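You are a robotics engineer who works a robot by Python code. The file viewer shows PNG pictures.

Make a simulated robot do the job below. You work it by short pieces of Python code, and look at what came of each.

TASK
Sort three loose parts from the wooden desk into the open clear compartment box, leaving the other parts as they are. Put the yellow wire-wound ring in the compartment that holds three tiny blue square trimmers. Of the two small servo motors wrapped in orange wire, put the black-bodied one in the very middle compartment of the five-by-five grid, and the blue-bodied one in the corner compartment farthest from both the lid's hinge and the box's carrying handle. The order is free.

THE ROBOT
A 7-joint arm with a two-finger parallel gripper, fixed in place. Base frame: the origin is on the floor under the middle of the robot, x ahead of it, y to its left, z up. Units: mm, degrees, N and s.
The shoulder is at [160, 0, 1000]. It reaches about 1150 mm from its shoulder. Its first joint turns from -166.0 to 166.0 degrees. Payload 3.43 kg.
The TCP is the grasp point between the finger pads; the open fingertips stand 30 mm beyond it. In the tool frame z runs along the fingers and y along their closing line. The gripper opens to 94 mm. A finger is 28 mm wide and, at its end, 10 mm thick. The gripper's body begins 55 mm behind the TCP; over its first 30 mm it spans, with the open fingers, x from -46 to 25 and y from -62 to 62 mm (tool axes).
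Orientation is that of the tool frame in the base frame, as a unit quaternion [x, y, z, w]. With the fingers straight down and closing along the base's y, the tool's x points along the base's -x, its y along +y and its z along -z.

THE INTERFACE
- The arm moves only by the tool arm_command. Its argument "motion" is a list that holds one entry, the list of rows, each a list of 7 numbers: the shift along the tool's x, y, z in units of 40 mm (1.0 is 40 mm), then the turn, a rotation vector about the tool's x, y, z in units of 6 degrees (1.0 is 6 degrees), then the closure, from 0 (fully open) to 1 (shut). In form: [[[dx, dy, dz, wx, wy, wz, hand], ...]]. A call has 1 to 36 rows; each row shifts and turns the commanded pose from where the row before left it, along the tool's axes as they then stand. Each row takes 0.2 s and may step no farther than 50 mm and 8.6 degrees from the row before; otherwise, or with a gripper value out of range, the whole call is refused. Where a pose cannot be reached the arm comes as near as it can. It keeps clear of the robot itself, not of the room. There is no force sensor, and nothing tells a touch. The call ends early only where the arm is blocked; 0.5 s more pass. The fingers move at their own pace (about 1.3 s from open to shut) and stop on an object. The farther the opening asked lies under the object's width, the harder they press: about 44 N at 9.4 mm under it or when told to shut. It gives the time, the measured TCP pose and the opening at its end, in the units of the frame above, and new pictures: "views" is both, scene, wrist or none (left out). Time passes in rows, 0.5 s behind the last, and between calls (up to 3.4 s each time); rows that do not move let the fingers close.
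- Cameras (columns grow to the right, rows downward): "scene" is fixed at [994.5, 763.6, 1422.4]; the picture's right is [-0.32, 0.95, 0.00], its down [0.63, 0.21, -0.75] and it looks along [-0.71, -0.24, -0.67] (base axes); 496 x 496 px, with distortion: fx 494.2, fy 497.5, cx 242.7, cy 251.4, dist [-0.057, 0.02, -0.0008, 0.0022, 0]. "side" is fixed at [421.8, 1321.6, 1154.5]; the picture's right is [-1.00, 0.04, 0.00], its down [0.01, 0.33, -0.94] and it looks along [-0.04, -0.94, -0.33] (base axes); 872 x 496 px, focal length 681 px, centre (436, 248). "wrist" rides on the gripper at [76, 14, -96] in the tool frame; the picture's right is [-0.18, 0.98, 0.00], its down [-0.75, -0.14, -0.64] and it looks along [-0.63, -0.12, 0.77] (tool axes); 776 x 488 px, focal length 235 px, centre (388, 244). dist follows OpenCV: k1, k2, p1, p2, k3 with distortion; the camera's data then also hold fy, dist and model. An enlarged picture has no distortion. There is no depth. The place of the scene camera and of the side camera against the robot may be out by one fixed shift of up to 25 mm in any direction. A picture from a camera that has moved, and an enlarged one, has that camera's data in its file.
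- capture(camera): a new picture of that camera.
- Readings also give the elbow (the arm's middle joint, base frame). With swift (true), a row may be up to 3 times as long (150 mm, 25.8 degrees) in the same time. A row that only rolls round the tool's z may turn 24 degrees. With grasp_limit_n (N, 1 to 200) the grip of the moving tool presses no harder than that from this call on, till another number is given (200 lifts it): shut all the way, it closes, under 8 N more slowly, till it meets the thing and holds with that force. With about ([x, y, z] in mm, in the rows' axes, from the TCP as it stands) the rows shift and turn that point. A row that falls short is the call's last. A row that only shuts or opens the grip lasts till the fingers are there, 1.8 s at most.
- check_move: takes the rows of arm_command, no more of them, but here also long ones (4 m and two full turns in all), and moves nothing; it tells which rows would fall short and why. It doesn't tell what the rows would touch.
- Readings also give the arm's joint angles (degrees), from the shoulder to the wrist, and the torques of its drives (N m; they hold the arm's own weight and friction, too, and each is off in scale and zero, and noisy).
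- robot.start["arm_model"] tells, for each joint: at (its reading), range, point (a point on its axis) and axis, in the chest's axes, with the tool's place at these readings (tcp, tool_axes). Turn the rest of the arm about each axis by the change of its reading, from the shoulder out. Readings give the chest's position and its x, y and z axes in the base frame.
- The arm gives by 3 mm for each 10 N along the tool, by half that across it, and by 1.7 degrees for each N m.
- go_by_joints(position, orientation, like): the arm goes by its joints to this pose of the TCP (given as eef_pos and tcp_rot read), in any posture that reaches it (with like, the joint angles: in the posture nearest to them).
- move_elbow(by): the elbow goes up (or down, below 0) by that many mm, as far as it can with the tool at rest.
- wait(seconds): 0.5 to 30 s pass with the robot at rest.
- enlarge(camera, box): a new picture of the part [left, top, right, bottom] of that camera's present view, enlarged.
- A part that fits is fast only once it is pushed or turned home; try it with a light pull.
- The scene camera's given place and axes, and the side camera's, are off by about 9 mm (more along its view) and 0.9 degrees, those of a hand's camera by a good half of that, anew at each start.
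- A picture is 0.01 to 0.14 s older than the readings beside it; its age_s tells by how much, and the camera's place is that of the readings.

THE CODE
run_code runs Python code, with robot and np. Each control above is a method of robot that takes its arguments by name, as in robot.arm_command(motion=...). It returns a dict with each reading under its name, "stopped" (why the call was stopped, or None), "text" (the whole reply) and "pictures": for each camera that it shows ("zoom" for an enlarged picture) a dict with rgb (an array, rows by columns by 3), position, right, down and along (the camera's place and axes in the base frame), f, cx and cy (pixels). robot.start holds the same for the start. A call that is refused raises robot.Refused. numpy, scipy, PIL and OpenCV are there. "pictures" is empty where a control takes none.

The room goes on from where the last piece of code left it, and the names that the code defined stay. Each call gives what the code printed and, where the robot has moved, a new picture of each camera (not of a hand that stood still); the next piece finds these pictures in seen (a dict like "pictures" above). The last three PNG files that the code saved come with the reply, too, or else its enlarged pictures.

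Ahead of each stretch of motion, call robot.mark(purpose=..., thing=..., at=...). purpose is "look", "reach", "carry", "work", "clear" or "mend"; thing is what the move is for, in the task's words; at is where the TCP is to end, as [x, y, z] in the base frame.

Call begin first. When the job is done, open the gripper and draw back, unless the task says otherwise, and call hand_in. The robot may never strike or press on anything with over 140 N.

Request:
begin()

```text
The code runs in /workdir/runs/start0.
t: 0.0
eef_pos: [360.9, 394.6, 1102.3]
tcp_rot: [-0.001, 1.0, 0.0, 0.0]
width: 94.0
joint angles: [-59.6, -0.2, 3.5, 121.1, 0.0, 59.1, 63.1]
joint torques: [-0.56, -19.2, 0.64, -10.06, -0.16, -0.18, -0.03]
elbow: [177.8, 36.9, 1497.9]
chest position: [159.5, 0.5, 998.3]
chest axes: [[1.0, 0.0004, -0.0004], [-0.0004, 1.0, 0.0], [0.0004, 0.0, 1.0]]
at 0 s; pictures: scene, wrist, side
```

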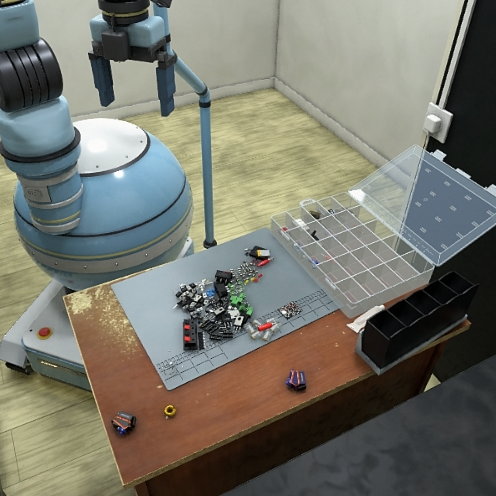

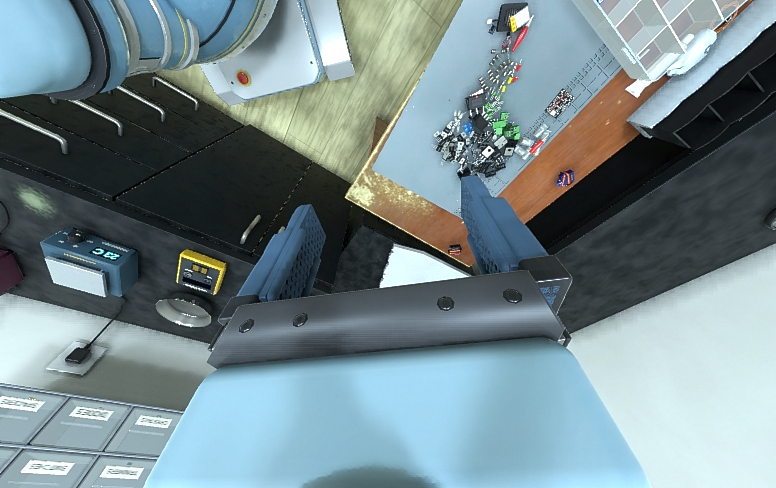

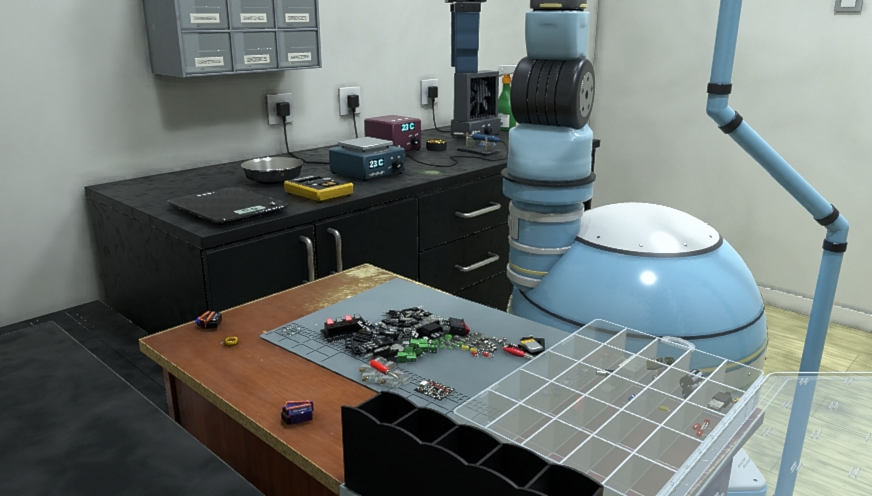

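```python
import json
from PIL import Image
print({k:(v if k not in('pictures',) else None) for k,v in robot.start.items()})
for c,p in robot.start['pictures'].items():
    print(c,{k:v for k,v in p.items() if k!='rgb'})
Z={}
Z['sbox']=robot.enlarge(camera='scene',box=[260,170,450,330])['pictures']['zoom']
Z['sp1']=robot.enlarge(camera='scene',box=[100,370,190,460])['pictures']['zoom']
Z['sp2']=robot.enlarge(camera='scene',box=[255,340,338,423])['pictures']['zoom']
for k,p in Z.items(): print(k,p['rgb'].shape,{a:b for a,b in p.items() if a!='rgb'})
```

```text
{'stopped': None, 'text': 't: 0.0\neef_pos: [360.9, 394.6, 1102.3]\ntcp_rot: [-0.001, 1.0, 0.0, 0.0]\nwidth: 94.0\njoint angles: [-59.6, -0.2, 3.5, 121.1, 0.0, 59.1, 63.1]\njoint torques: [-0.56, -19.2, 0.64, -10.06, -0.16, -0.18, -0.03]\nelbow: [177.8, 36.9, 1497.9]\nchest position: [159.5, 0.5, 998.3]\nchest axes: [[1.0, 0.0004, -0.0004], [-0.0004, 1.0, 0.0], [0.0004, 0.0, 1.0]]', 't': 0.0, 'eef_pos': [360.9, 394.6, 1102.3], 'tcp_rot': [-0.001, 1.0, 0.0, 0.0], 'width': 94.0, 'joint angles': [-59.6, -0.2, 3.5, 121.1, 0.0, 59.1, 63.1], 'joint torques': [-0.56, -19.2, 0.64, -10.06, -0.16, -0.18, -0.03], 'elbow': [177.8, 36.9, 1497.9], 'chest position': [159.5, 0.5, 998.3], 'chest axes': [[1.0, 0.0004, -0.0004], [-0.0004, 1.0, 0.0], [0.0004, 0.0, 1.0]], 'pictures': None, 'arm_model': {'at': [-59.62, -0.23, 3.48, 121.11, -0.01, 59.12, 63.08], 'range': [[-164.0, 164.0], [-84.0, 118.0], [-147.0, 147.0], [2.0, 147.0], [-164.0, 164.0], [-115.0, 115.0], [-172.0, 172.0]], 'point': [[-0.3, 0.0, -158.5], [-0.4, 0.0, 1.5], [-0.7, -0.6, 151.0], [17.8, 36.4, 499.9], [82.7, 164.3, 464.2], [199.4, 394.2, 310.0], [199.5, 394.2, 240.0]], 'axis': [[0.0004, 0.0, -1.0], [-0.8627, 0.5058, -0.0003], [-0.0024, -0.0035, 1.0], [-0.8918, 0.4524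, -0.0006], [0.3886, 0.7654, -0.5131], [-0.8918, 0.4524, -0.0007], [0.0007, -0.0001, -1.0]], 'slides': [False, False, False, False, False, False, False], 'tcp': [199.6, 394.2, 105.0], 'tool_axes': [[-1.0, -0.0004, -0.0007], [-0.0004, 1.0, -0.0001], [0.0007, -0.0001, -1.0]]}}
scene {'position': array([ 994.5,  763.6, 1422.4]), 'right': array([-0.3207,  0.9472,  0.    ]), 'down': array([ 0.6316,  0.2139, -0.7452]), 'along': array([-0.7059, -0.239 , -0.6668]), 'f': 494.2, 'cx': 242.7, 'cy': 251.4, 'fy': 497.5, 'dist': array([-0.057 ,  0.02  , -0.0008,  0.0022,  0.    ]), 'model': 'radial', 'age_s': 0.097}
wrist {'position': array([ 283.9,  408.8, 1197.7]), 'right': array([ 1.856e-01,  9.827e-01, -8.000e-04]), 'down': array([ 0.754 , -0.1419,  0.6413]), 'along': array([ 0.6301, -0.1196, -0.7673]), 'f': 234.7, 'cx': 388.0, 'cy': 244.0, 'age_s': 0.054}
side {'position': array([ 421.8, 1321.6, 1154.5]), 'right': array([-0.9991,  0.0422,  0.    ]), 'down': array([ 0.014 ,  0.3308, -0.9436]), 'along': array([-0.0399, -0.9428, -0.3311]), 'f': 681.4, 'cx': 436.0, 'cy': 248.0, 'age_s': 0.06}
sbox (496, 496, 3) {'position': array([ 994.5,  763.6, 1422.4]), 'right': array([-0.3207,  0.9472,  0.    ]), 'down': array([ 0.6316,  0.2139, -0.7452]), 'along': array([-0.7059, -0.239 , -0.6668]), 'f': 1278.7, 'cx': -44.9, 'cy': 251.2, 'age_s': 0.097}
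sp1 (496, 496, 3) {'position': array([ 994.5,  763.6, 1422.4]), 'right': array([-0.3207,  0.9472,  0.    ]), 'down': array([ 0.6316,  0.2139, -0.7452]), 'along': array([-0.7059, -0.239 , -0.6668]), 'f': 2658.3, 'cx': 781.3, 'cy': -637.0, 'age_s': 0.097}
sp2 (496, 496, 3) {'position': array([ 994.5,  763.6, 1422.4]), 'right': array([-0.3207,  0.9472,  0.    ]), 'down': array([ 0.6316,  0.2139, -0.7452]), 'along': array([-0.7059, -0.239 , -0.6668]), 'f': 2926.6, 'cx': -72.2, 'cy': -522.3, 'age_s': 0.097}
at 0 s; pictures: 002_zoom.png, 003_zoom.png, 004_zoom.png
```

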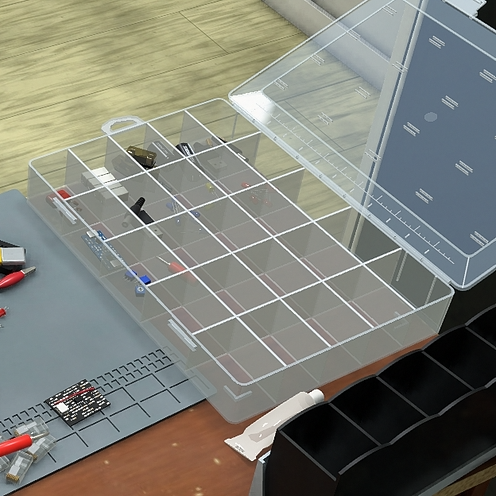

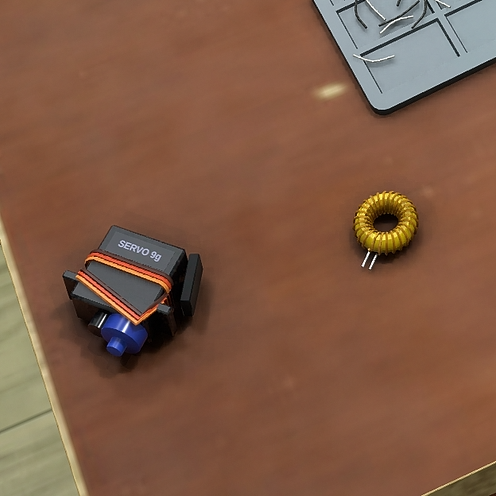

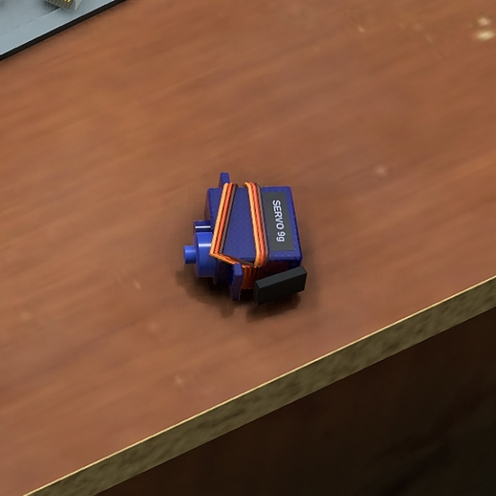

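```python
def zoom(name,cam,box):
    Z[name]=robot.enlarge(camera=cam,box=box)['pictures']['zoom']
    return Z[name]
zoom('sbox2','scene',[265,190,360,285])
zoom('dbox','side',[440,300,790,496])
zoom('wbox','wrist',[560,0,760,126])
```

```text
at 0 s; pictures: 005_zoom.png, 006_zoom.png, 007_zoom.png
```

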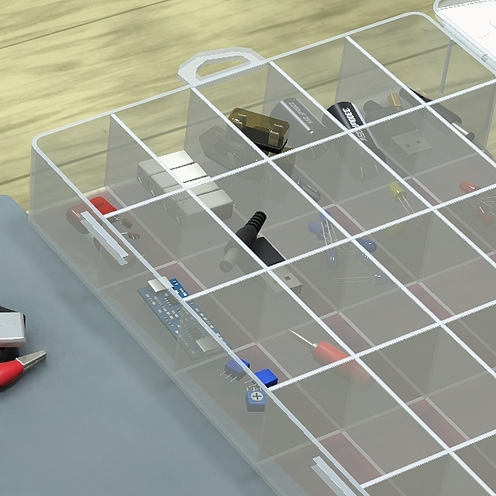

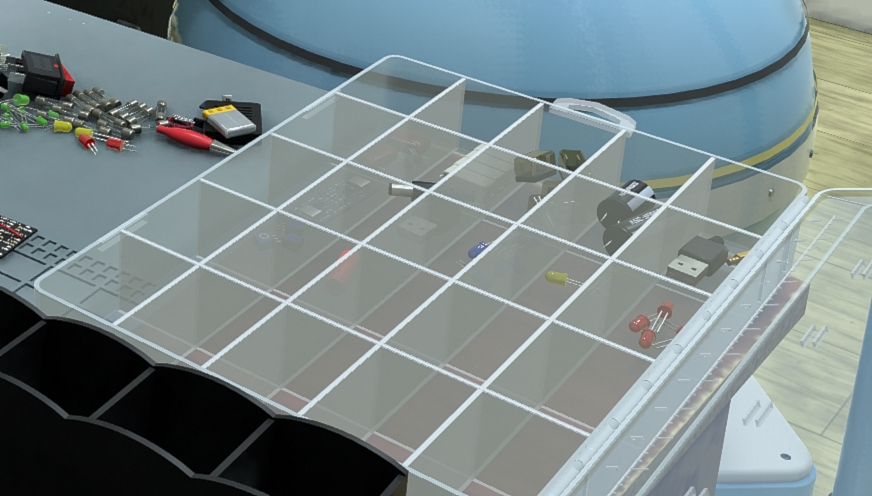

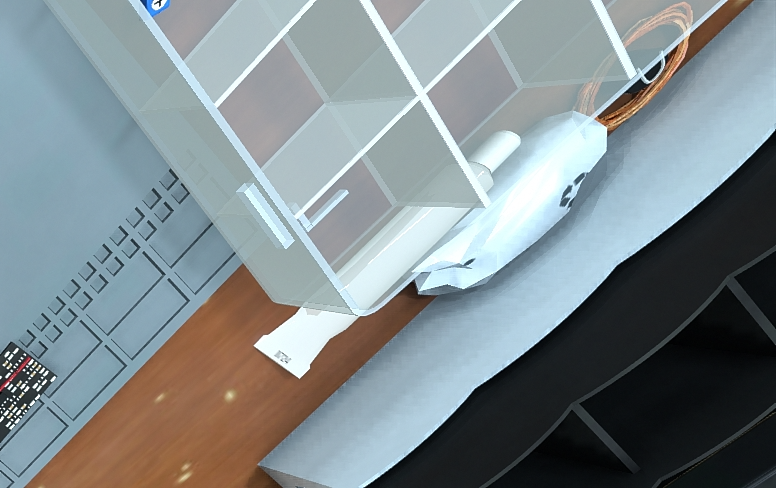

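```python
import cv2
from scipy.spatial.transform import Rotation as R
def ray(p,uv):
    u,v=uv
    if 'dist' in p and p['dist'] is not None:
        K=np.array([[p['f'],0,p['cx']],[0,p.get('fy',p['f']),p['cy']],[0,0,1]])
        x,y=cv2.undistortPoints(np.array([[[u,v]]],float),K,np.array(p['dist']))[0,0]
    else:
        x=(u-p['cx'])/p['f'];y=(v-p['cy'])/p.get('fy',p['f'])
    d=x*np.array(p['right'])+y*np.array(p['down'])+np.array(p['along'])
    return np.array(p['position'],float),d/np.linalg.norm(d)
def proj(p,X):
    X=np.atleast_2d(X)-p['position']
    c=np.stack([X@p['right'],X@p['down'],X@p['along']],1)
    if 'dist' in p and p['dist'] is not None:
        K=np.array([[p['f'],0,p['cx']],[0,p.get('fy',p['f']),p['cy']],[0,0,1]])
        return cv2.projectPoints(c,np.zeros(3),np.zeros(3),K,np.array(p['dist']))[0][:,0]
    return np.stack([p['cx']+p['f']*c[:,0]/c[:,2],p['cy']+p.get('fy',p['f'])*c[:,1]/c[:,2]],1)
def tri(*obs):
    A=np.zeros((3,3));b=np.zeros(3);rs=[ray(p,uv) for p,uv in obs]
    for o,d in rs:
        M=np.eye(3)-np.outer(d,d);A+=M;b+=M@o
    X=np.linalg.solve(A,b)
    return X,[round(float(np.linalg.norm(np.cross(X-o,d))),1) for o,d in rs]
def onz(p,uv,z):
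    o,d=ray(p,uv);return o+d*(z-o[2])/d[2]
np.set_printoptions(precision=1,suppress=True)
zoom('dp1','side',[170,290,290,358])
zoom('dp2','side',[240,378,360,446])
zoom('wp','wrist',[430,150,600,270])
```

```text
at 0 s; pictures: 008_zoom.png, 009_zoom.png, 010_zoom.png
```

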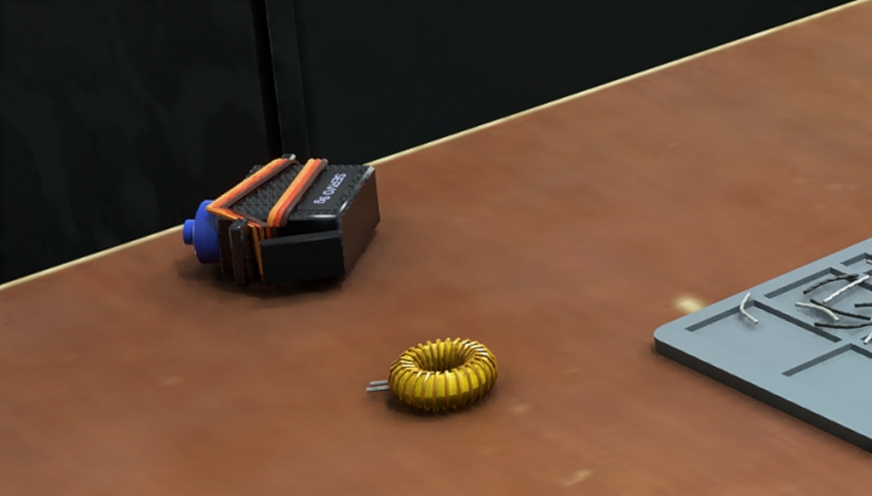

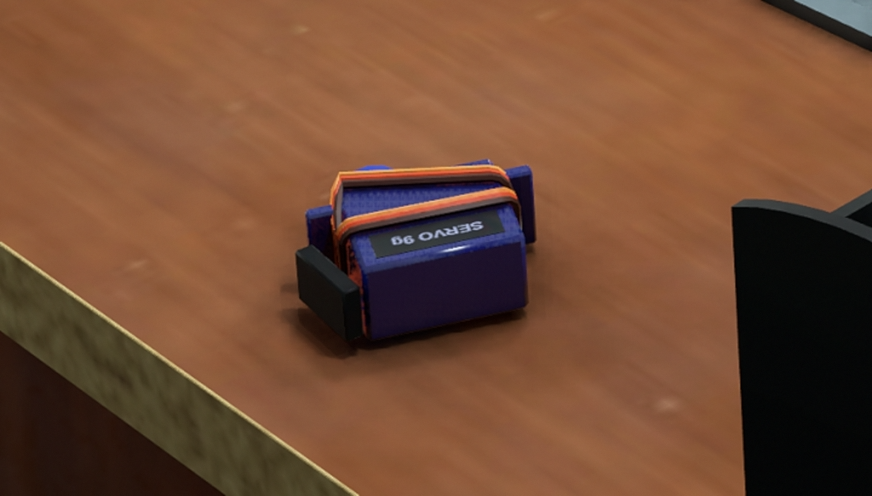

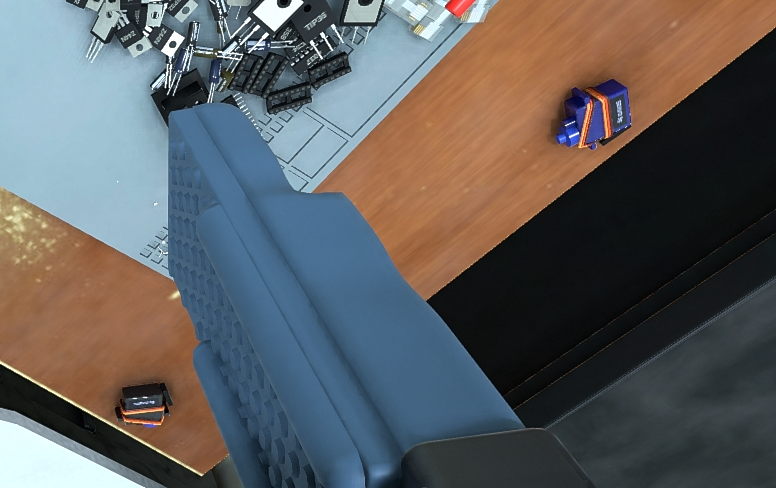

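```python
print('blue apex',tri((Z['sp2'],(212,257)),(Z['dp2'],(339,174))),tri((Z['sp2'],(212,257)),(Z['wp'],(580,147))),tri((Z['dp2'],(339,174)),(Z['wp'],(580,147))))
print('black apex',tri((Z['sp1'],(135,324)),(Z['dp1'],(207,208))),tri((Z['sp1'],(135,324)),(Z['wp'],(163,421))))
print('ring',tri((Z['sp1'],(386,216)),(Z['dp1'],(443,357))))
print('mat',tri((Z['sp1'],(378,110)),(Z['dp1'],(655,334))))
zoom('sgrip','scene',[80,30,180,130])
zoom('dgrip','side',[400,0,545,83])
zoom('sbox3','scene',[320,235,440,330])
```

```text
blue apex (array([555.7, 692.7, 761.3]), [4.0, 4.0]) (array([557.8, 701.5, 766.2]), [7.8, 7.8]) (array([550.5, 704.9, 772.4]), [0.6, 0.6])
black apex (array([707.6, 483.4, 761.5]), [5.1, 5.1]) (array([709.8, 500.4, 765.1]), [12.3, 12.3])
ring (array([653.8, 530.9, 754.2]), [4.9, 4.9])
mat (array([620.8, 512.5, 748.7]), [4.8, 4.8])
at 0 s; pictures: 011_zoom.png, 012_zoom.png, 013_zoom.png
```

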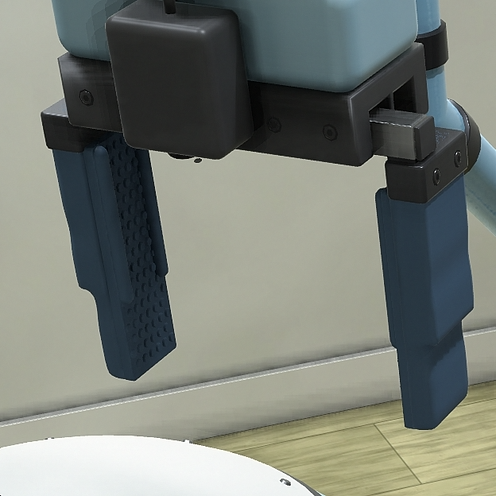

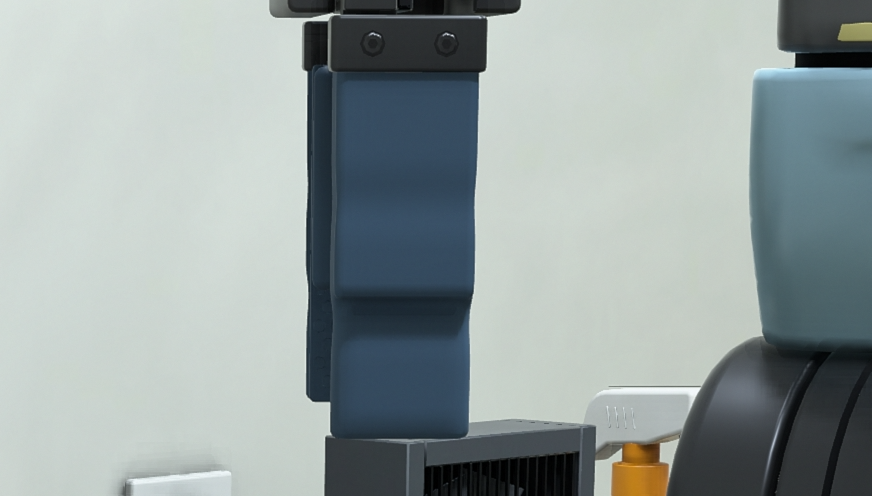

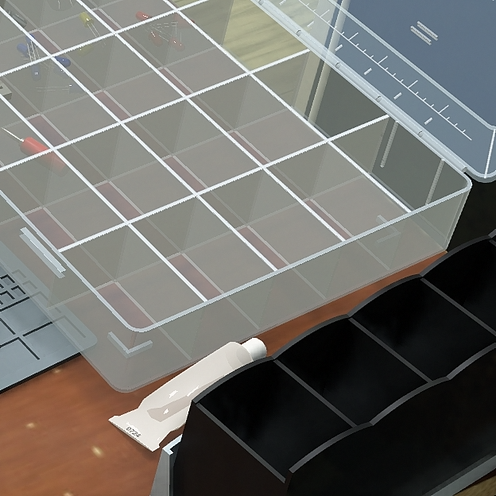

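```python
zoom('wfL','wrist',[240,190,370,272])
zoom('wfR','wrist',[430,160,560,242])
zoom('wdesk','wrist',[330,130,530,256])
```

```text
at 0 s; pictures: 014_zoom.png, 015_zoom.png, 016_zoom.png
```

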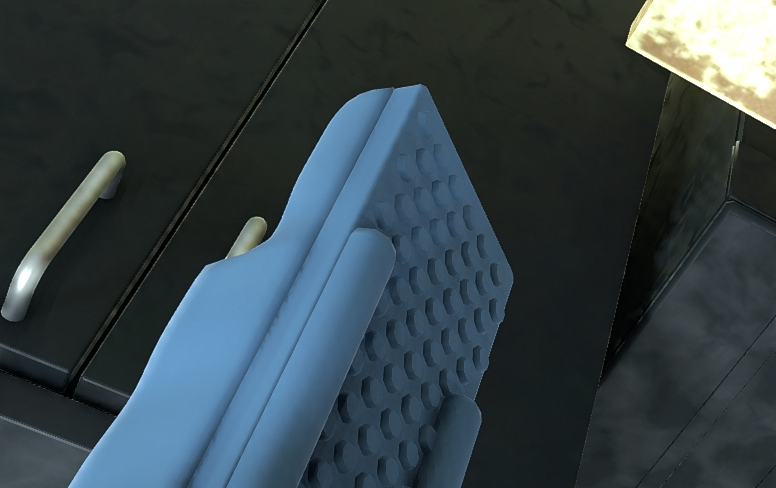

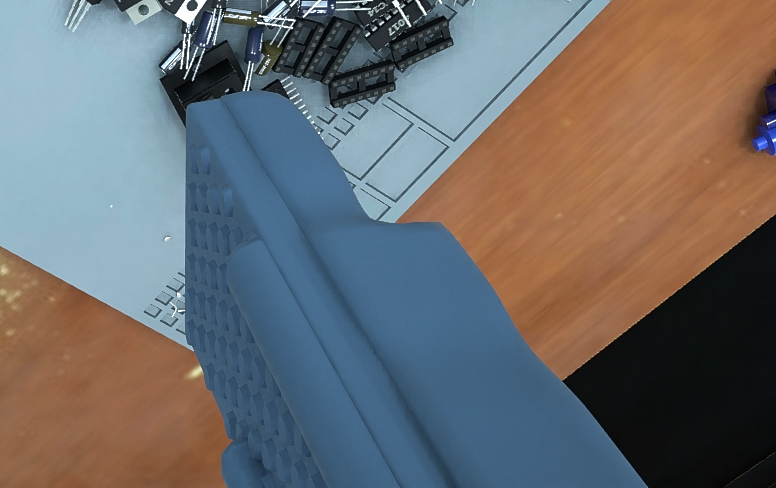

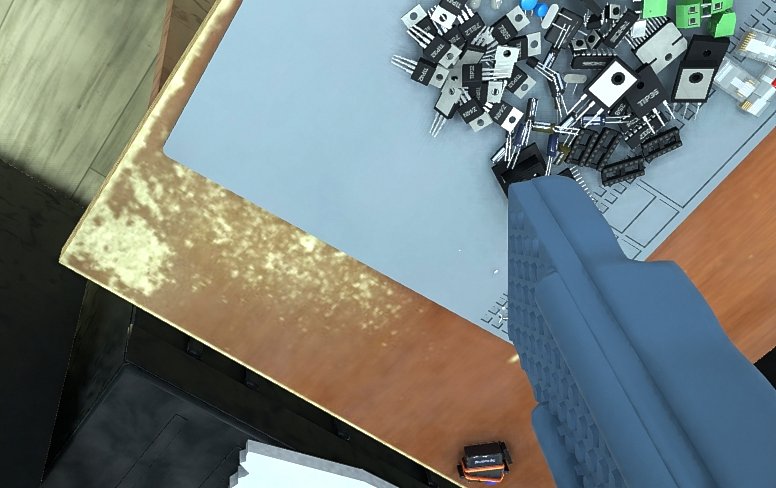

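```python
zoom('sdesk','scene',[50,230,250,430])
zoom('ddesk','side',[240,245,560,427])
zoom('wmat','wrist',[440,0,660,138])
```

```text
at 0 s; pictures: 017_zoom.png, 018_zoom.png, 019_zoom.png
```

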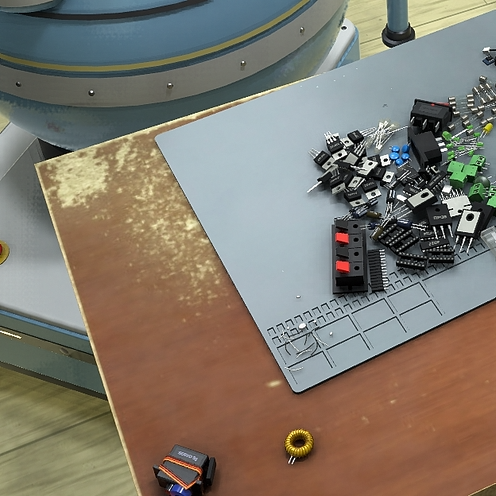

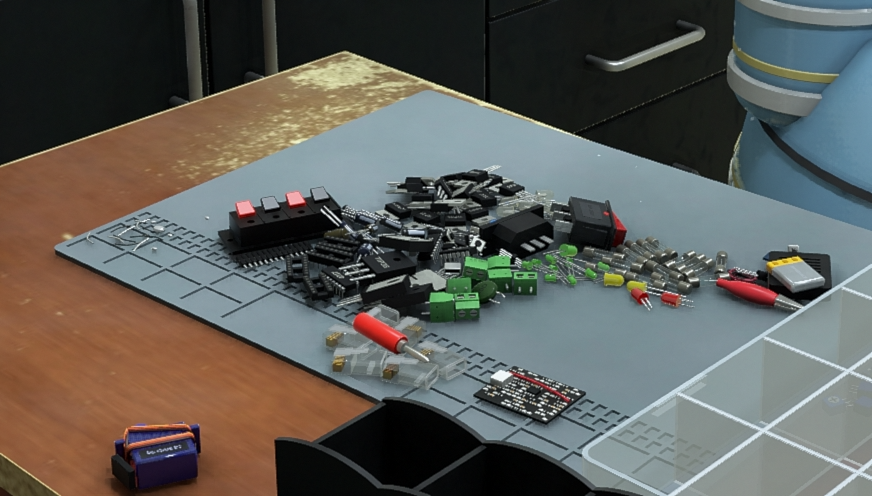

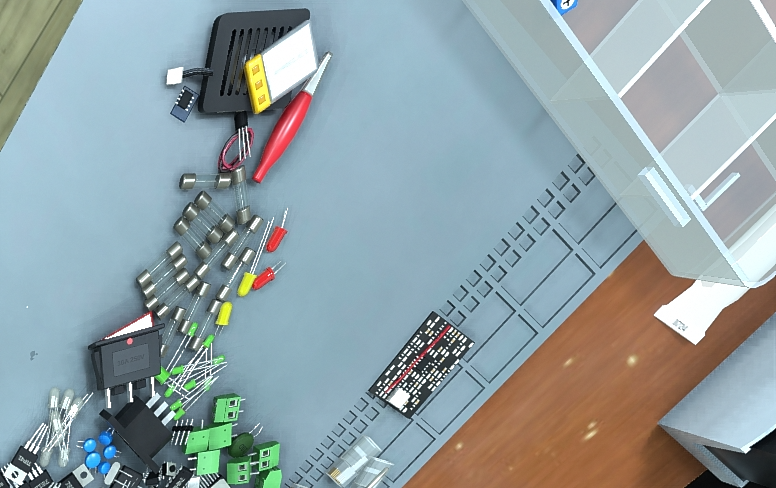

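```python
from scipy.optimize import least_squares
P0=np.array(robot.start['eef_pos']);R0=R.from_quat(robot.start['tcp_rot']).as_matrix()
for k in Z:
    Z[k]['cam']={'s':'scene','d':'side','w':'wrist'}[k[0]]
    Z[k]['P']=P0;Z[k]['R']=R0
def corr(p,C):
    c=C[p['cam']];q=dict(p)
    if p['cam']=='wrist':
        dp=p['R']@c[:3];Rr=R.from_rotvec(np.radians(p['R']@c[3:])).as_matrix()
    else:
        dp=c[:3];Rr=R.from_rotvec(np.radians(c[3:])).as_matrix()
    q['position']=np.array(p['position'])+dp
    for a in('right','down','along'): q[a]=Rr@np.array(p[a])
    return q
LM={
'deskc':[('sdesk',35,164),('ddesk',346,51),('wdesk',60,262)],
'matc':[('sdesk',154,138),('ddesk',428,90),('wdesk',163,151)],
'blue':[('sp2',212,257),('dp2',339,174),('wp',580,147)],
'black':[('sp1',135,324),('dp1',207,208),('wp',163,421)],
'ring':[('sp1',386,216),('dp1',443,357)],
'mat2':[('sp1',378,110),('dp1',655,334)],
'speck':[('sdesk',298,297),('ddesk',207,217),('wfR',166,239)],
'stain':[('sp1',329,92),('dp1',688,303)],
}
GR=[]
for (i,j),uv in {(0,1):(112,114),(0,2):(191,88),(0,3):(269,62),(0,4):(347,37),(1,1):(186,186),(1,2):(267,158),(1,3):(347,131),(1,4):(426,103),(2,0):(183,300),(2,1):(267,269),(2,2):(352,240),(2,3):(433,210),(3,0):(268,390),(3,1):(356,357),(3,2):(442,324),(4,1):(451,451)}.items(): GR.append(('sbox2',i,j,*uv))
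for (i,j),uv in {(4,0):(59,250),(4,1):(129,222),(4,2):(198,194),(4,3):(265,166),(4,4):(329,140),(5,1):(207,301),(5,2):(277,270),(5,3):(345,240),(5,4):(412,211),(3,1):(55,148),(3,2):(122,122),(3,3):(187,97),(3,4):(250,72)}.items(): GR.append(('sbox3',i,j,*uv))
for (i,j),uv in {(0,1):(465,78),(0,2):(544,103),(0,3):(627,130),(0,4):(714,158),(1,0):(335,93),(2,0):(272,135),(3,0):(201,180),(4,0):(123,231),(1,1):(410,117),(2,1):(347,161),(3,1):(277,210),(4,1):(199,264),(5,1):(115,323),(1,2):(490,144),(2,2):(428,191),(3,2):(362,243),(4,2):(288,300),(1,3):(577,173),(2,3):(517,223),(3,3):(454,279),(4,3):(381,342),(1,4):(667,204),(2,4):(613,258),(3,4):(552,318),(4,4):(484,387)}.items(): GR.append(('dbox',i,j,*uv))
for (i,j),uv in {(4,1):(422,92),(4,0):(297,217),(3,0):(217,104),(5,1):(490,207),(5,2):(633,77)}.items(): GR.append(('wbox',i,j,*uv))
# tool-frame points (open fingers)
TP=[('sgrip',(-14,-47,30),135,380),('sgrip',(14,-47,30),176,348),('sgrip',(-14,47,30),404,428),('sgrip',(-14,57,30),433,431),('sgrip',(14,57,30),468,396),
('dgrip',(-14,57,30),331,438),('dgrip',(14,57,30),468,438),('dgrip',(-14,-47,30),307,402),
('wfL',(14,-47,30),425,83),('wfL',(-14,-47,30),514,279),('wfR',(14,47,30),186,103),('wfR',(-14,47,30),186,343)]
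def gridpt(b,i,j,dz=0):
    o=np.array(b[:3]);a=np.radians(b[3]);u=np.array([np.cos(a),np.sin(a),0]);v=np.array([-np.sin(a),np.cos(a),0])
    return o+u*(i-2.5)*b[4]+v*(j-2.5)*b[5]+np.array([0,0,dz])
print(tri((Z['sbox2'],(352,240)),(Z['dbox'],(428,191))),tri((Z['sbox3'],(198,194)),(Z['dbox'],(288,300))),tri((Z['sbox3'],(329,140)),(Z['dbox'],(484,387))))
def unpack(x):
    C={'scene':x[0:6],'side':x[6:12],'wrist':x[12:18]};b=x[18:24]
    L={k:x[24+3*n:27+3*n] for n,k in enumerate(LM)}
    return C,b,L
def res(x,verbose=False):
    C,b,L=unpack(x);cz={};r=[]
    def cam(n):
        if n not in cz: cz[n]=corr(Z[n],C)
        return cz[n]
    for k,obs in LM.items():
        for n,u,v in obs:
            e=proj(cam(n),L[k])[0]-(u,v);r+=list(e/2)
            if verbose: print(k,n,e)
    for n,i,j,u,v in GR:
        e=proj(cam(n),gridpt(b,i,j))[0]-(u,v);r+=list(e/(1.5 if 0<i<5 and 0<j<5 else 3))
        if verbose and np.abs(e).max()>2.5: print(n,i,j,e)
    for n,t,u,v in TP:
        e=proj(cam(n),Z[n]['P']+Z[n]['R']@np.array(t))[0]-(u,v);r+=list(e/(6 if n[0]=='w' else 3))
        if verbose: print(n,t,e)
    for c in('scene','side'): r+=list(C[c][:3]/12)+list(C[c][3:]/0.7)
    r+=list(C['wrist'][:3]/3.5)+list(C['wrist'][3:]/0.4)
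    return np.array(r)
x0=np.r_[np.zeros(18),[300,850,790,-20,55,42],np.concatenate([tri(*[(Z[n],(u,v)) for n,u,v in o])[0] for o in LM.values()])]
s=least_squares(res,x0,loss='soft_l1');C,B,L=unpack(s.x);res(s.x,True)
np.set_printoptions(precision=2,suppress=True)
print(C,B,L,sep='\n')
```

```text
(array([209.9, 689.4, 783.9]), [4.5, 4.5]) (array([287.6, 771.5, 786. ]), [4.2, 4.2]) (array([228.9, 825. , 784.1]), [4.0, 4.0])
deskc sdesk [ 0.3 -0.2]
deskc ddesk [-0.7 -0.1]
deskc wdesk [-0.3 -0.4]
matc sdesk [ 0.7 -0.8]
matc ddesk [-0.5  0.5]
matc wdesk [-0.4  0.3]
blue sp2 [ 0.1 -1. ]
blue dp2 [-0.4  0.2]
blue wp [-0.5 -0.2]
black sp1 [1.  0.4]
black dp1 [ 0.3 -0.1]
black wp [-2.7  2.9]
ring sp1 [-0.  -0.1]
ring dp1 [-0.  0.]
mat2 sp1 [0.1 0.2]
mat2 dp1 [ 0.1 -0.1]
speck sdesk [-0.3 -0.1]
speck ddesk [-0.3 -0.1]
speck wfR [ 0.1 -0.3]
stain sp1 [0. 0.]
stain dp1 [ 0. -0.]
dbox 4 0 [-2.8 -2.3]
wbox 4 0 [-4.1  1.6]
wbox 3 0 [-4.5  2.9]
wbox 5 2 [ 3.  -0.6]
sgrip (-14, -47, 30) [-2.6  1.6]
sgrip (14, -47, 30) [ 0.5 -2.3]
sgrip (-14, 47, 30) [-1.8 -0.9]
sgrip (-14, 57, 30) [-1.2  1.1]
sgrip (14, 57, 30) [ 1.4 -2.3]
dgrip (-14, 57, 30) [1.  0.5]
dgrip (14, 57, 30) [-1.3  0.7]
dgrip (-14, -47, 30) [ 0.8 -0.6]
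wfL (14, -47, 30) [-0.1 -1.3]
wfL (-14, -47, 30) [3.5 3.3]
wfR (14, 47, 30) [1.7 0.6]
wfR (-14, 47, 30) [-0.1 -5.9]
{'scene': array([ -7.77,   6.94, -11.3 ,   0.52,   0.47,  -0.31]), 'side': array([ -0.98,  -1.53, -12.65,  -0.37,   0.22,   0.96]), 'wrist': array([ 3.02,  1.86, -5.79,  0.17, -0.14,  0.15])}
[228.35 742.17 795.7   47.07  54.14  38.22]
{'deskc': array([506.04, 272.89, 755.55]), 'matc': array([454.7 , 343.57, 757.59]), 'blue': array([556.08, 711.46, 767.97]), 'black': array([705.85, 509.26, 768.51]), 'ring': array([653.18, 554.83, 761.42]), 'mat2': array([621.51, 537.37, 756.86]), 'speck': array([555.5 , 508.45, 758.17]), 'stain': array([619.44, 521.  , 754.8 ])}
at 0 s; pictures: none, as the robot has not moved
```

```python
def cz(n): return corr(Z[n],C)
def up(n,box,k,name):
    im=Image.fromarray(Z[n]['rgb']).crop(box);im=im.resize((im.width*k,im.height*k),Image.BICUBIC)
    a=np.array(im)
    for x in range((box[0]//20+1)*20,box[2],20):
        X=int((x-box[0]+.5)*k);cv2.line(a,(X,0),(X,8),(255,255,0),1);cv2.putText(a,str(x),(X-12,20),0,0.4,(255,255,0),1)
    for y in range((box[1]//20+1)*20,box[3],20):
        Y=int((y-box[1]+.5)*k);cv2.line(a,(0,Y),(8,Y),(255,255,0),1);cv2.putText(a,str(y),(10,Y+4),0,0.4,(255,255,0),1)
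    Image.fromarray(a).save(name)
up('sp2',(160,150,330,320),5,'a.png')
up('sp1',(45,205,215,375),5,'b.png')
zoom('wblue','wrist',[540,162,592,195])
up('wblue',(0,0,776,488),1,'c.png')
```

```text
at 0 s; pictures: a.png, b.png, c.png
```

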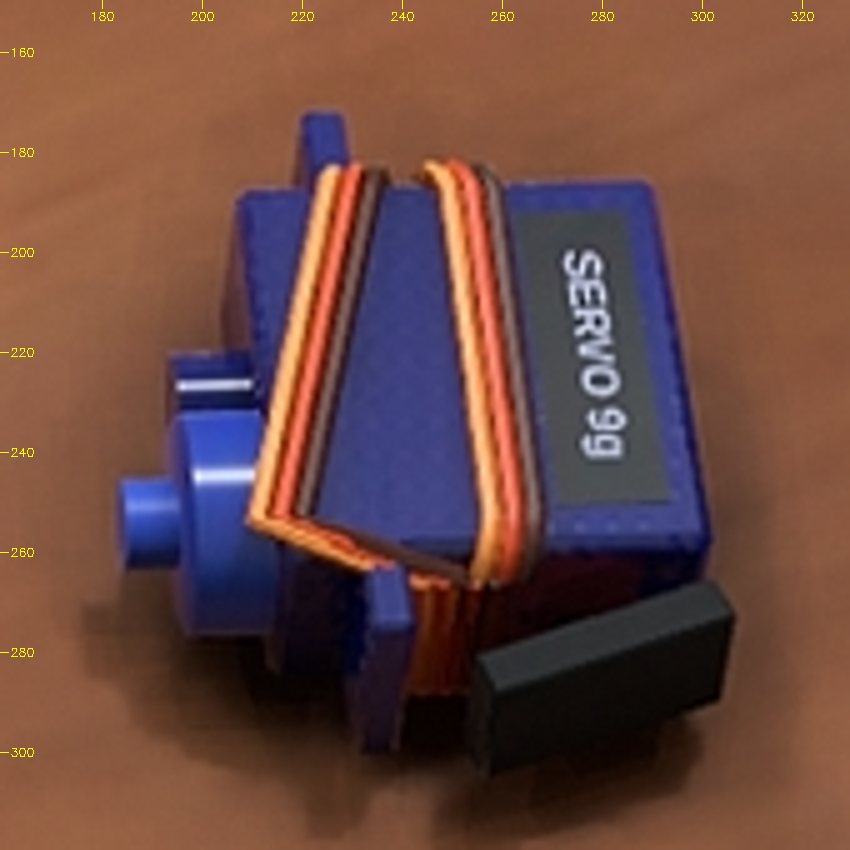

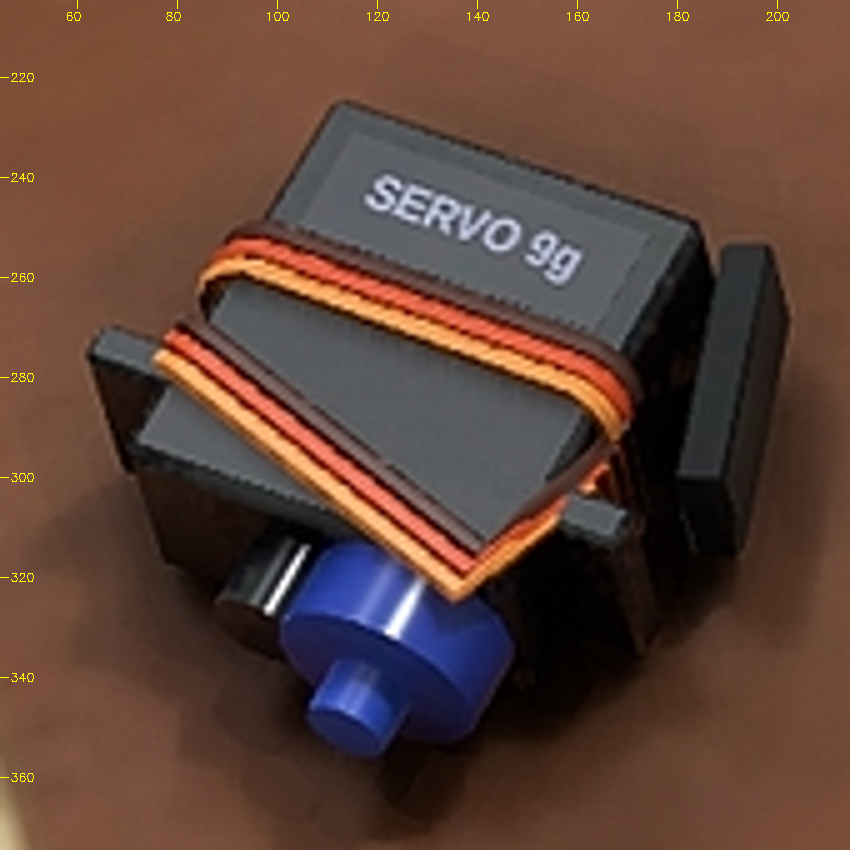

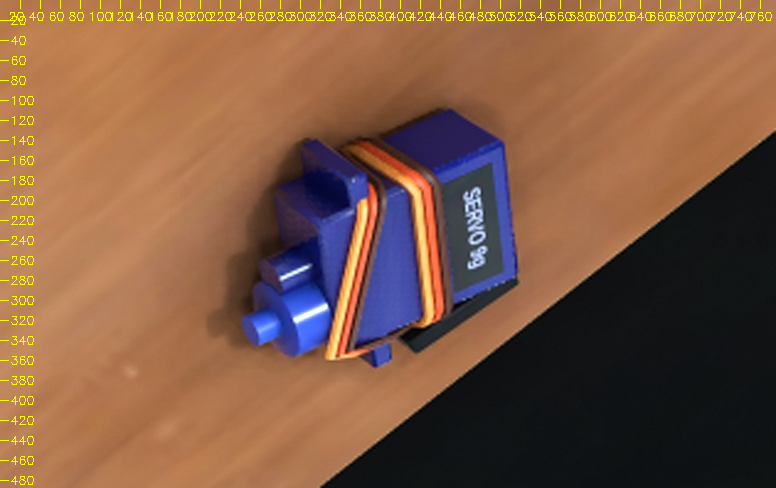

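```python
Z['wblue'].update(cam='wrist',P=P0,R=R0)
def T(*o): return tri(*[(cz(n),(u,v)) for n,u,v in o])
bl={'c1':T(('sp2',291,186),('dp2',524,238),('wblue',504,141)),
'c2':T(('sp2',302,259),('dp2',362,273),('wblue',518,278)),
'c1low':T(('dp2',527,308),('wblue',449,109)),
'tab1':T(('sp2',228,172),('dp2',532,168),('wblue',365,176)),
'tab2':T(('sp2',242,274),('dp2',307,218),('wblue',392,361)),
'shaft':T(('sp2',184,254),('wblue',246,330)),
'plug1':T(('sp2',257,287),('dp2',297,250),('wblue',415,352)),
'plug2':T(('sp2',307,273),('dp2',345,294)),
}
for k,v in bl.items(): print(k,v)
zt=767.2
print('blue top', [onz(cz('sp2'),uv,zt) for uv in [(207,187),(291,186),(302,259),(215,259)]])
print('black top', [onz(cz('sp1'),uv,zt) for uv in [(71,294),(112,224),(185,249),(143,320)]])
bk={'c1':T(('sp1',112,224),('dp1',374,166)),'c2':T(('sp1',185,249),('dp1',337,216)),'tab2':T(('sp1',168,314),('dp1',232,226)),'shaft':T(('sp1',115,349),('dp1',185,232)),
'plug1':T(('sp1',189,301),('dp1',263,246)),'plug2':T(('sp1',199,254),('dp1',341,237))}
for k,v in bk.items(): print(k,v)
print('tab1',onz(cz('sp1'),(63,275),zt))
# ring
for uv in [(354,222),(418,222)]: print(onz(cz('sp1'),uv,758.5))
for uv in [(389,374),(497,374)]: print(onz(cz('dp1'),uv,758.5))
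print(T(('sp1',366,268),('dp1',368,386)))
up('sgrip',(20,120,200,400),3,'a.png')
up('sgrip',(340,160,496,440),3,'b.png')
```

```text
c1 (array([528.23, 725.83, 766.84]), [0.3, 0.3, 0.3])
c2 (array([548.99, 733.6 , 766.72]), [0.4, 0.5, 0.4])
c1low (array([528.64, 725.66, 755.36]), [0.3, 0.3])
tab1 (array([529.61, 709.11, 767.46]), [0.1, 0.3, 0.3])
tab2 (array([558.66, 720.28, 767.13]), [0.6, 0.5, 0.3])
shaft (array([553.72, 703.68, 761.69]), [0.2, 0.2])
plug1 (array([559.41, 724.63, 764.72]), [0.5, 0.5, 0.3])
plug2 (array([550.87, 735.46, 764.29]), [0.2, 0.2])
blue top [array([535.63, 704.97, 767.2 ]), array([528.24, 725.67, 767.2 ]), array([548.95, 733.36, 767.2 ]), array([556.12, 712.3 , 767.2 ])]
black top [array([703.08, 488.54, 767.2 ]), array([681.73, 488.68, 767.2 ]), array([682.02, 510.53, 767.2 ]), array([703.55, 509.81, 767.2 ])]
c1 (array([681.89, 488.81, 767.3 ]), [0.1, 0.1])
c2 (array([682.39, 510.82, 767.61]), [0.2, 0.2])
tab2 (array([699.93, 515.12, 767.53]), [0.2, 0.2])
shaft (array([711.27, 505.18, 762.27]), [0.4, 0.4])
plug1 (array([693.9 , 517.63, 764.91]), [0.0, 0.0])
plug2 (array([681.15, 513.88, 764.9 ]), [0.1, 0.1])
tab1 [698.98 483.84 767.2 ]
[656.06 546.43 758.5 ]
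[650.49 562.81 758.5 ]
[662.38 555.19 758.5 ]
[644.07 555.52 758.5 ]
(array([666.26, 554.53, 756.02]), [0.1, 0.1])
at 0 s; pictures: a.png, b.png
```

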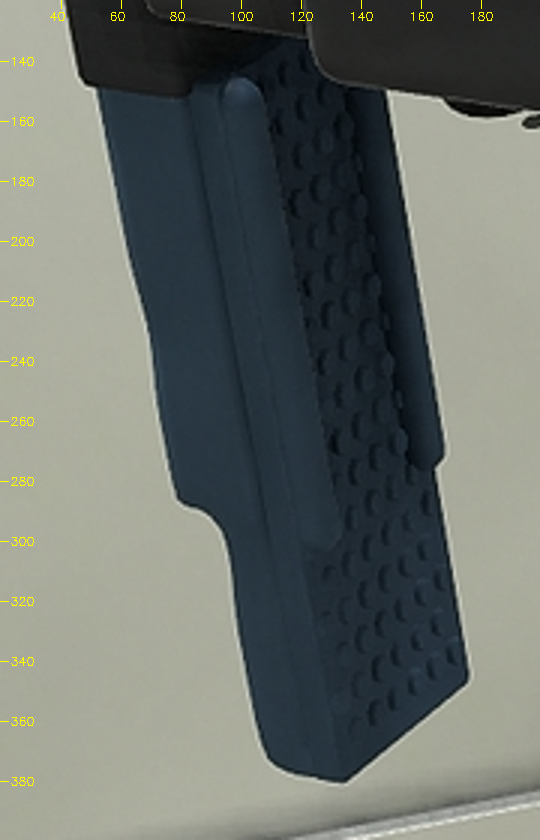

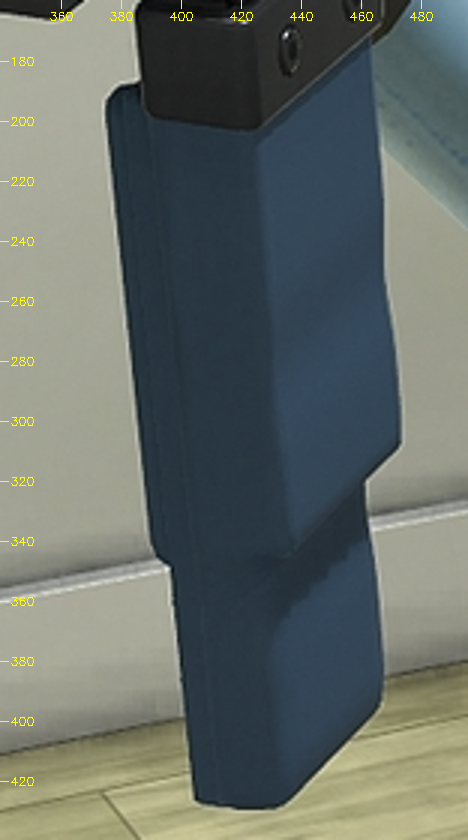

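```python
def onplane(p,uv,n,d0):
    o,d=ray(p,uv);n=np.array(n,float);return o+d*(d0-o@n)/(d@n)
for uv in [(135,380),(109,373),(96,300),(79,286),(71,235),(53,150),(132,300),(107,152)]:
    X=onplane(cz('sgrip'),uv,(1,0,0),P0[0]+14);print(uv,R0.T@(X-P0))
for uv in [(404,427),(433,428),(437,345),(390,345),(396,348),(427,205)]:
    X=onplane(cz('sgrip'),uv,(1,0,0),P0[0]+14);print(uv,R0.T@(X-P0))
a=np.radians(B[3]);U=np.array([np.cos(a),np.sin(a),0]);V=np.array([-np.sin(a),np.cos(a),0])
def inbox(X,i=2.5,j=2.5): d=X-gridpt(B,i,j);return np.array([d@U,d@V,d[2]])
for uv in [(238,366),(266,376),(256,397)]:
    print('trimmer',inbox(onz(cz('sbox2'),uv,763),2.5,.5))
print('trimmer3',inbox(T(('sbox2',256,397),('wbox',157,3))[0],2.5,.5),T(('sbox2',256,397),('wbox',157,3)))
S=robot.start['pictures']
for k,c in (('S','scene'),('D','side'),('W','wrist')):
    Z[k]=dict(S[c]);Z[k].update(cam=c,P=P0,R=R0)
X,e=T(('sbox3',194,399),('dp2',736,205));print('org corner',X,e,inbox(X,4.5,.5))
X,e=T(('sbox3',270,358),('ddesk',385,398));print('org',X,e,inbox(X,4.5,.5))
for uv in [(417,145),(496,205)]:
    for z in(850,880,900,920): print(uv,z,inbox(onz(cz('S'),uv,z)))
print(gridpt(B,2.5,.5),gridpt(B,2.5,2.5),gridpt(B,4.5,.5))
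zoom('sorg','scene',[340,140,496,380])
```

```text
(135, 380) [-13.91 -45.97  29.27]
(109, 373) [-13.89 -55.13  28.37]
(96, 300) [-13.89 -54.77   4.28]
(79, 286) [-13.88 -59.98   0.54]
(71, 235) [-13.88 -59.28 -15.67]
(53, 150) [-13.88 -59.79 -41.43]
(132, 300) [-13.92 -41.73   2.36]
(107, 152) [-13.92 -41.13 -43.22]
(404, 427) [-14.1   47.68  29.75]
(433, 428) [-14.12  57.6   28.43]
(437, 345) [-14.12  61.63   1.06]
(390, 345) [-14.09  45.9    3.48]
(396, 348) [-14.1   47.81   4.13]
(427, 205) [-14.13  62.64 -41.3 ]
trimmer [-16.36   2.29 -32.7 ]
trimmer [ -6.91   8.37 -32.7 ]
trimmer [  0.75  -1.48 -32.7 ]
trimmer3 [  2.06  -2.7  -31.14] (array([287.69, 689.77, 764.56]), [0.1, 0.1])
org corner [476.12 808.11 837.04] [16.5, 16.5] [108.76 -60.06  41.34]
org [448.37 826.25 852.53] [5.5, 5.5] [103.15 -27.39  56.83]
(417, 145) 850 [-148.85  302.44   54.3 ]
(417, 145) 880 [-112.16  257.61   84.3 ]
(417, 145) 900 [-87.7  227.73 104.3 ]
(417, 145) 920 [-63.24 197.85 124.3 ]
(496, 205) 850 [ 97.77 276.38  54.3 ]
(496, 205) 880 [121.27 232.95  84.3 ]
(496, 205) 900 [136.94 203.99 104.3 ]
(496, 205) 920 [152.61 175.04 124.3 ]
[284.31 690.1  795.7 ] [228.35 742.17 795.7 ] [358.06 769.38 795.7 ]
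at 0 s; pictures: 021_zoom.png
```

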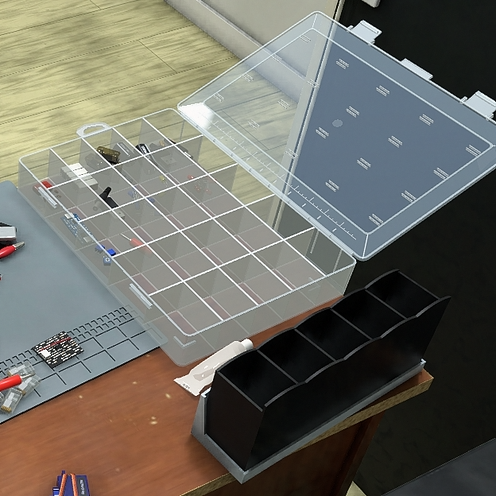

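```python
Z['sorg'].update(cam='scene',P=P0,R=R0)
X,e=T(('sbox3',194,399),('ddesk',385,398));print('org',X,e,inbox(X,4.5,.5))
X,e=T(('sorg',263,409),('dp2',736,205));print('org',X,e,inbox(X,4.5,.5))
from scipy.interpolate import CubicSpline, PchipInterpolator
from scipy.spatial.transform import Slerp
RD=np.array([[-1,0,0],[0,1,0],[0,0,-1.]])
def Rpsi(psi): return R.from_euler('z',psi,degrees=True).as_matrix()@RD
cmd={'P':P0.copy(),'R':R0.copy(),'w':94.}
last={}
def mkrows(poses,start=None):
    P,Rm=(cmd['P'],cmd['R']) if start is None else start
    rows=[]
    for p,r,w in poses:
        d=Rm.T@(p-P)/40;rv=np.degrees(R.from_matrix(Rm.T@r).as_rotvec())/6
        rows.append([*map(float,d),*map(float,rv),float(np.clip(1-w/94,0,1))]);P,Rm=p,r
    return rows
def path(pts,Rend,wend,vmax=42,wmax=7.5,rot=(0,1),wr=(0,0.8),nmin=2,rad=60):
    # polyline with rounded corners, smooth speed profile
    pts=[cmd['P']]+[np.array(p,float) for p in pts];dense=[pts[0]]
    for k in range(1,len(pts)-1):
        a,b,c=pts[k-1:k+2];la=np.linalg.norm(b-a);lc=np.linalg.norm(c-b)
        rk=rad[k-1] if hasattr(rad,'__len__') else rad
        ra=min(rk,la*(1 if k==1 else .5));rc=min(rk,lc*(1 if k==len(pts)-2 else .5))
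        s0=b+(a-b)/la*ra;s1=b+(c-b)/lc*rc
        for t in np.linspace(0,1,25): dense.append((1-t)**2*s0+2*t*(1-t)*b+t*t*s1)
    dense.append(pts[-1]);dense=np.array(dense)
    sl=np.r_[0,np.cumsum(np.linalg.norm(np.diff(dense,axis=0),axis=1))];Lt=sl[-1]
    rv=R.from_matrix(Rend@cmd['R'].T).as_rotvec()
    for n in range(nmin,37):
        t=np.arange(1,n+1)/n;a=0.25
        s=np.where(t<a,t*t/(2*a*(1-a)),np.where(t>1-a,1-(1-t)**2/(2*a*(1-a)),(t-a/2)/(1-a)))
        poses=[]
        for sk,tk in zip(s,t):
            p=np.array([np.interp(sk*Lt,sl,dense[:,d]) for d in range(3)])
            f=np.clip((sk-rot[0])/(rot[1]-rot[0]),0,1);g=np.clip((tk-wr[0])/(wr[1]-wr[0]),0,1)
            poses.append((p,R.from_rotvec(rv*f).as_matrix()@cmd['R'],cmd['w']+(wend-cmd['w'])*g))
        rows=np.array(mkrows(poses))
        if np.linalg.norm(rows[:,:3],axis=1).max()*40<=vmax and np.linalg.norm(rows[:,3:6],axis=1).max()*6<=wmax: return poses
    raise Exception('too long')
def run(poses,**kw):
    r=robot.arm_command(motion=[mkrows(poses)],**kw)
    cmd['P'],cmd['R'],cmd['w']=poses[-1][0].copy(),poses[-1][1].copy(),poses[-1][2]
    last['P']=np.array(r['eef_pos']);last['R']=R.from_quat(r['tcp_rot']).as_matrix();last['r']=r
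    print('t',r['t'],'stopped',r['stopped'],'pos',last['P'],'cmd',cmd['P'],'roterr',np.degrees(R.from_matrix(last['R']@cmd['R'].T).as_rotvec()),'width',r['width'],'\n q',r['joint angles'],'tq',r['joint torques'])
    return r
def zoom(name,cam,box):
    p=robot.enlarge(camera=cam,box=[int(round(b)) for b in box])['pictures']['zoom'];p.update(cam=cam,P=last['P'].copy(),R=last['R'].copy());Z[name]=p;return p
def full(cam):
    p=dict(robot.capture(camera=cam)['pictures'][cam]);p.update(cam=cam,P=last['P'].copy(),R=last['R'].copy());return p
RING=np.array([653.2,554.8,758.5])
ps=path([[RING[0]-10,RING[1]-5,930],[RING[0],RING[1],835]],Rpsi(-15),38,rad=80)
print(len(ps));print(robot.check_move(motion=[mkrows(ps)])['text'])
```

```text
org [453.46 801.49 833.45] [0.5, 0.5] [ 88.49 -47.98  37.74]
org [484.67 837.05 840.22] [0.5, 0.5] [135.78 -46.61  44.52]
15
every row is in reach
at 0 s; pictures: scene, wrist, side
```

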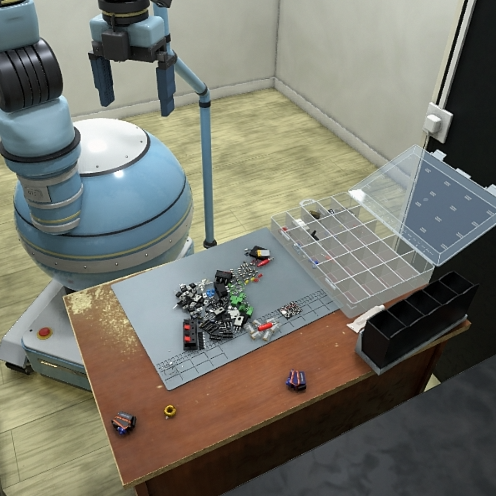

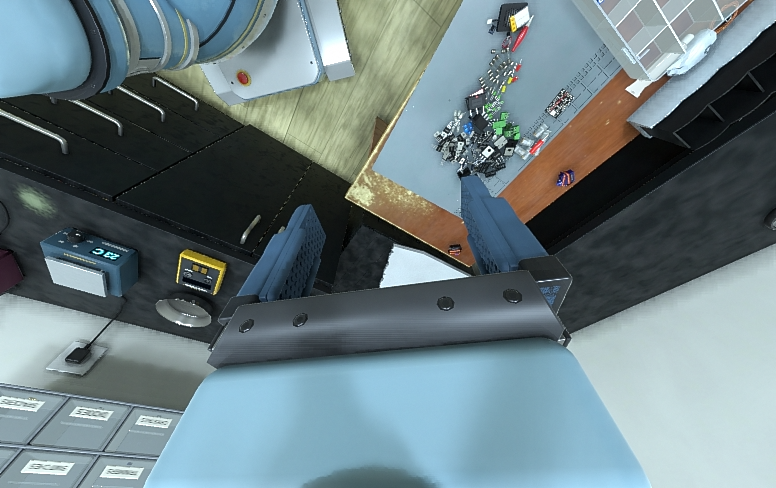

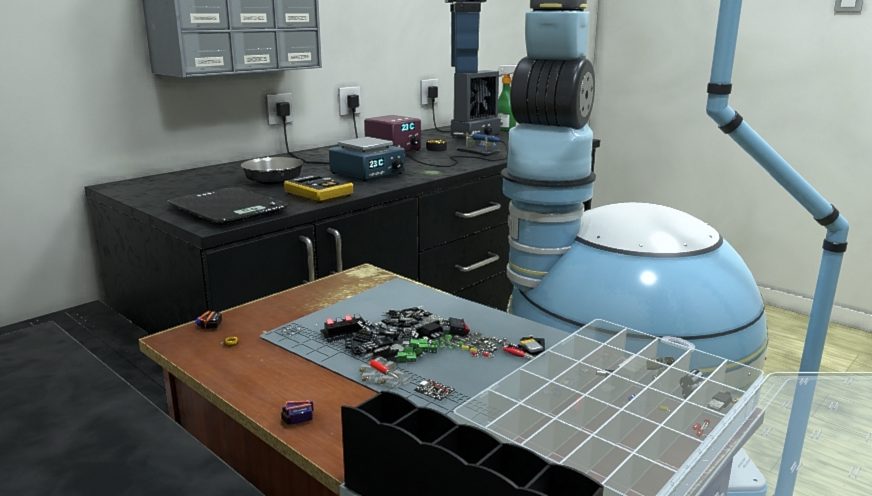

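```python
robot.mark(purpose='reach',thing='yellow wire-wound ring',at=[653,555,786])
ps=path([[RING[0]-10,RING[1]-5,920],[RING[0],RING[1],815]],Rpsi(-15),38,rad=80)
r=run(ps)
def zat(name,cam,X,half):
    p=full(cam);u,v=proj(corr(p,C),X)[0];h,w=p['rgb'].shape[:2]
    hx=half*w/h;u=np.clip(u,hx,w-hx);v=np.clip(v,half,h-half)
    return zoom(name,cam,[u-hx,v-half,u+hx,v+half])
zat('w1','wrist',RING+[0,0,15],60);zat('s1','scene',RING+[10,-15,20],50);zat('d1','side',RING+[10,0,20],45)
```

```text
t 4.2 stopped None pos [651.3 554.  816.4] cmd [653.2 554.8 815. ] roterr [-0.24 -0.08  0.18] width 37.9 
 q [-49.7, 47.6, -2.0, 87.3, 1.9, 45.2, 61.9] tq [-0.77, -51.34, 0.31, -9.14, -0.17, -0.17, -0.02]
at 4 s; pictures: scene, wrist, side, 026_zoom.png, 028_zoom.png, 030_zoom.png
```

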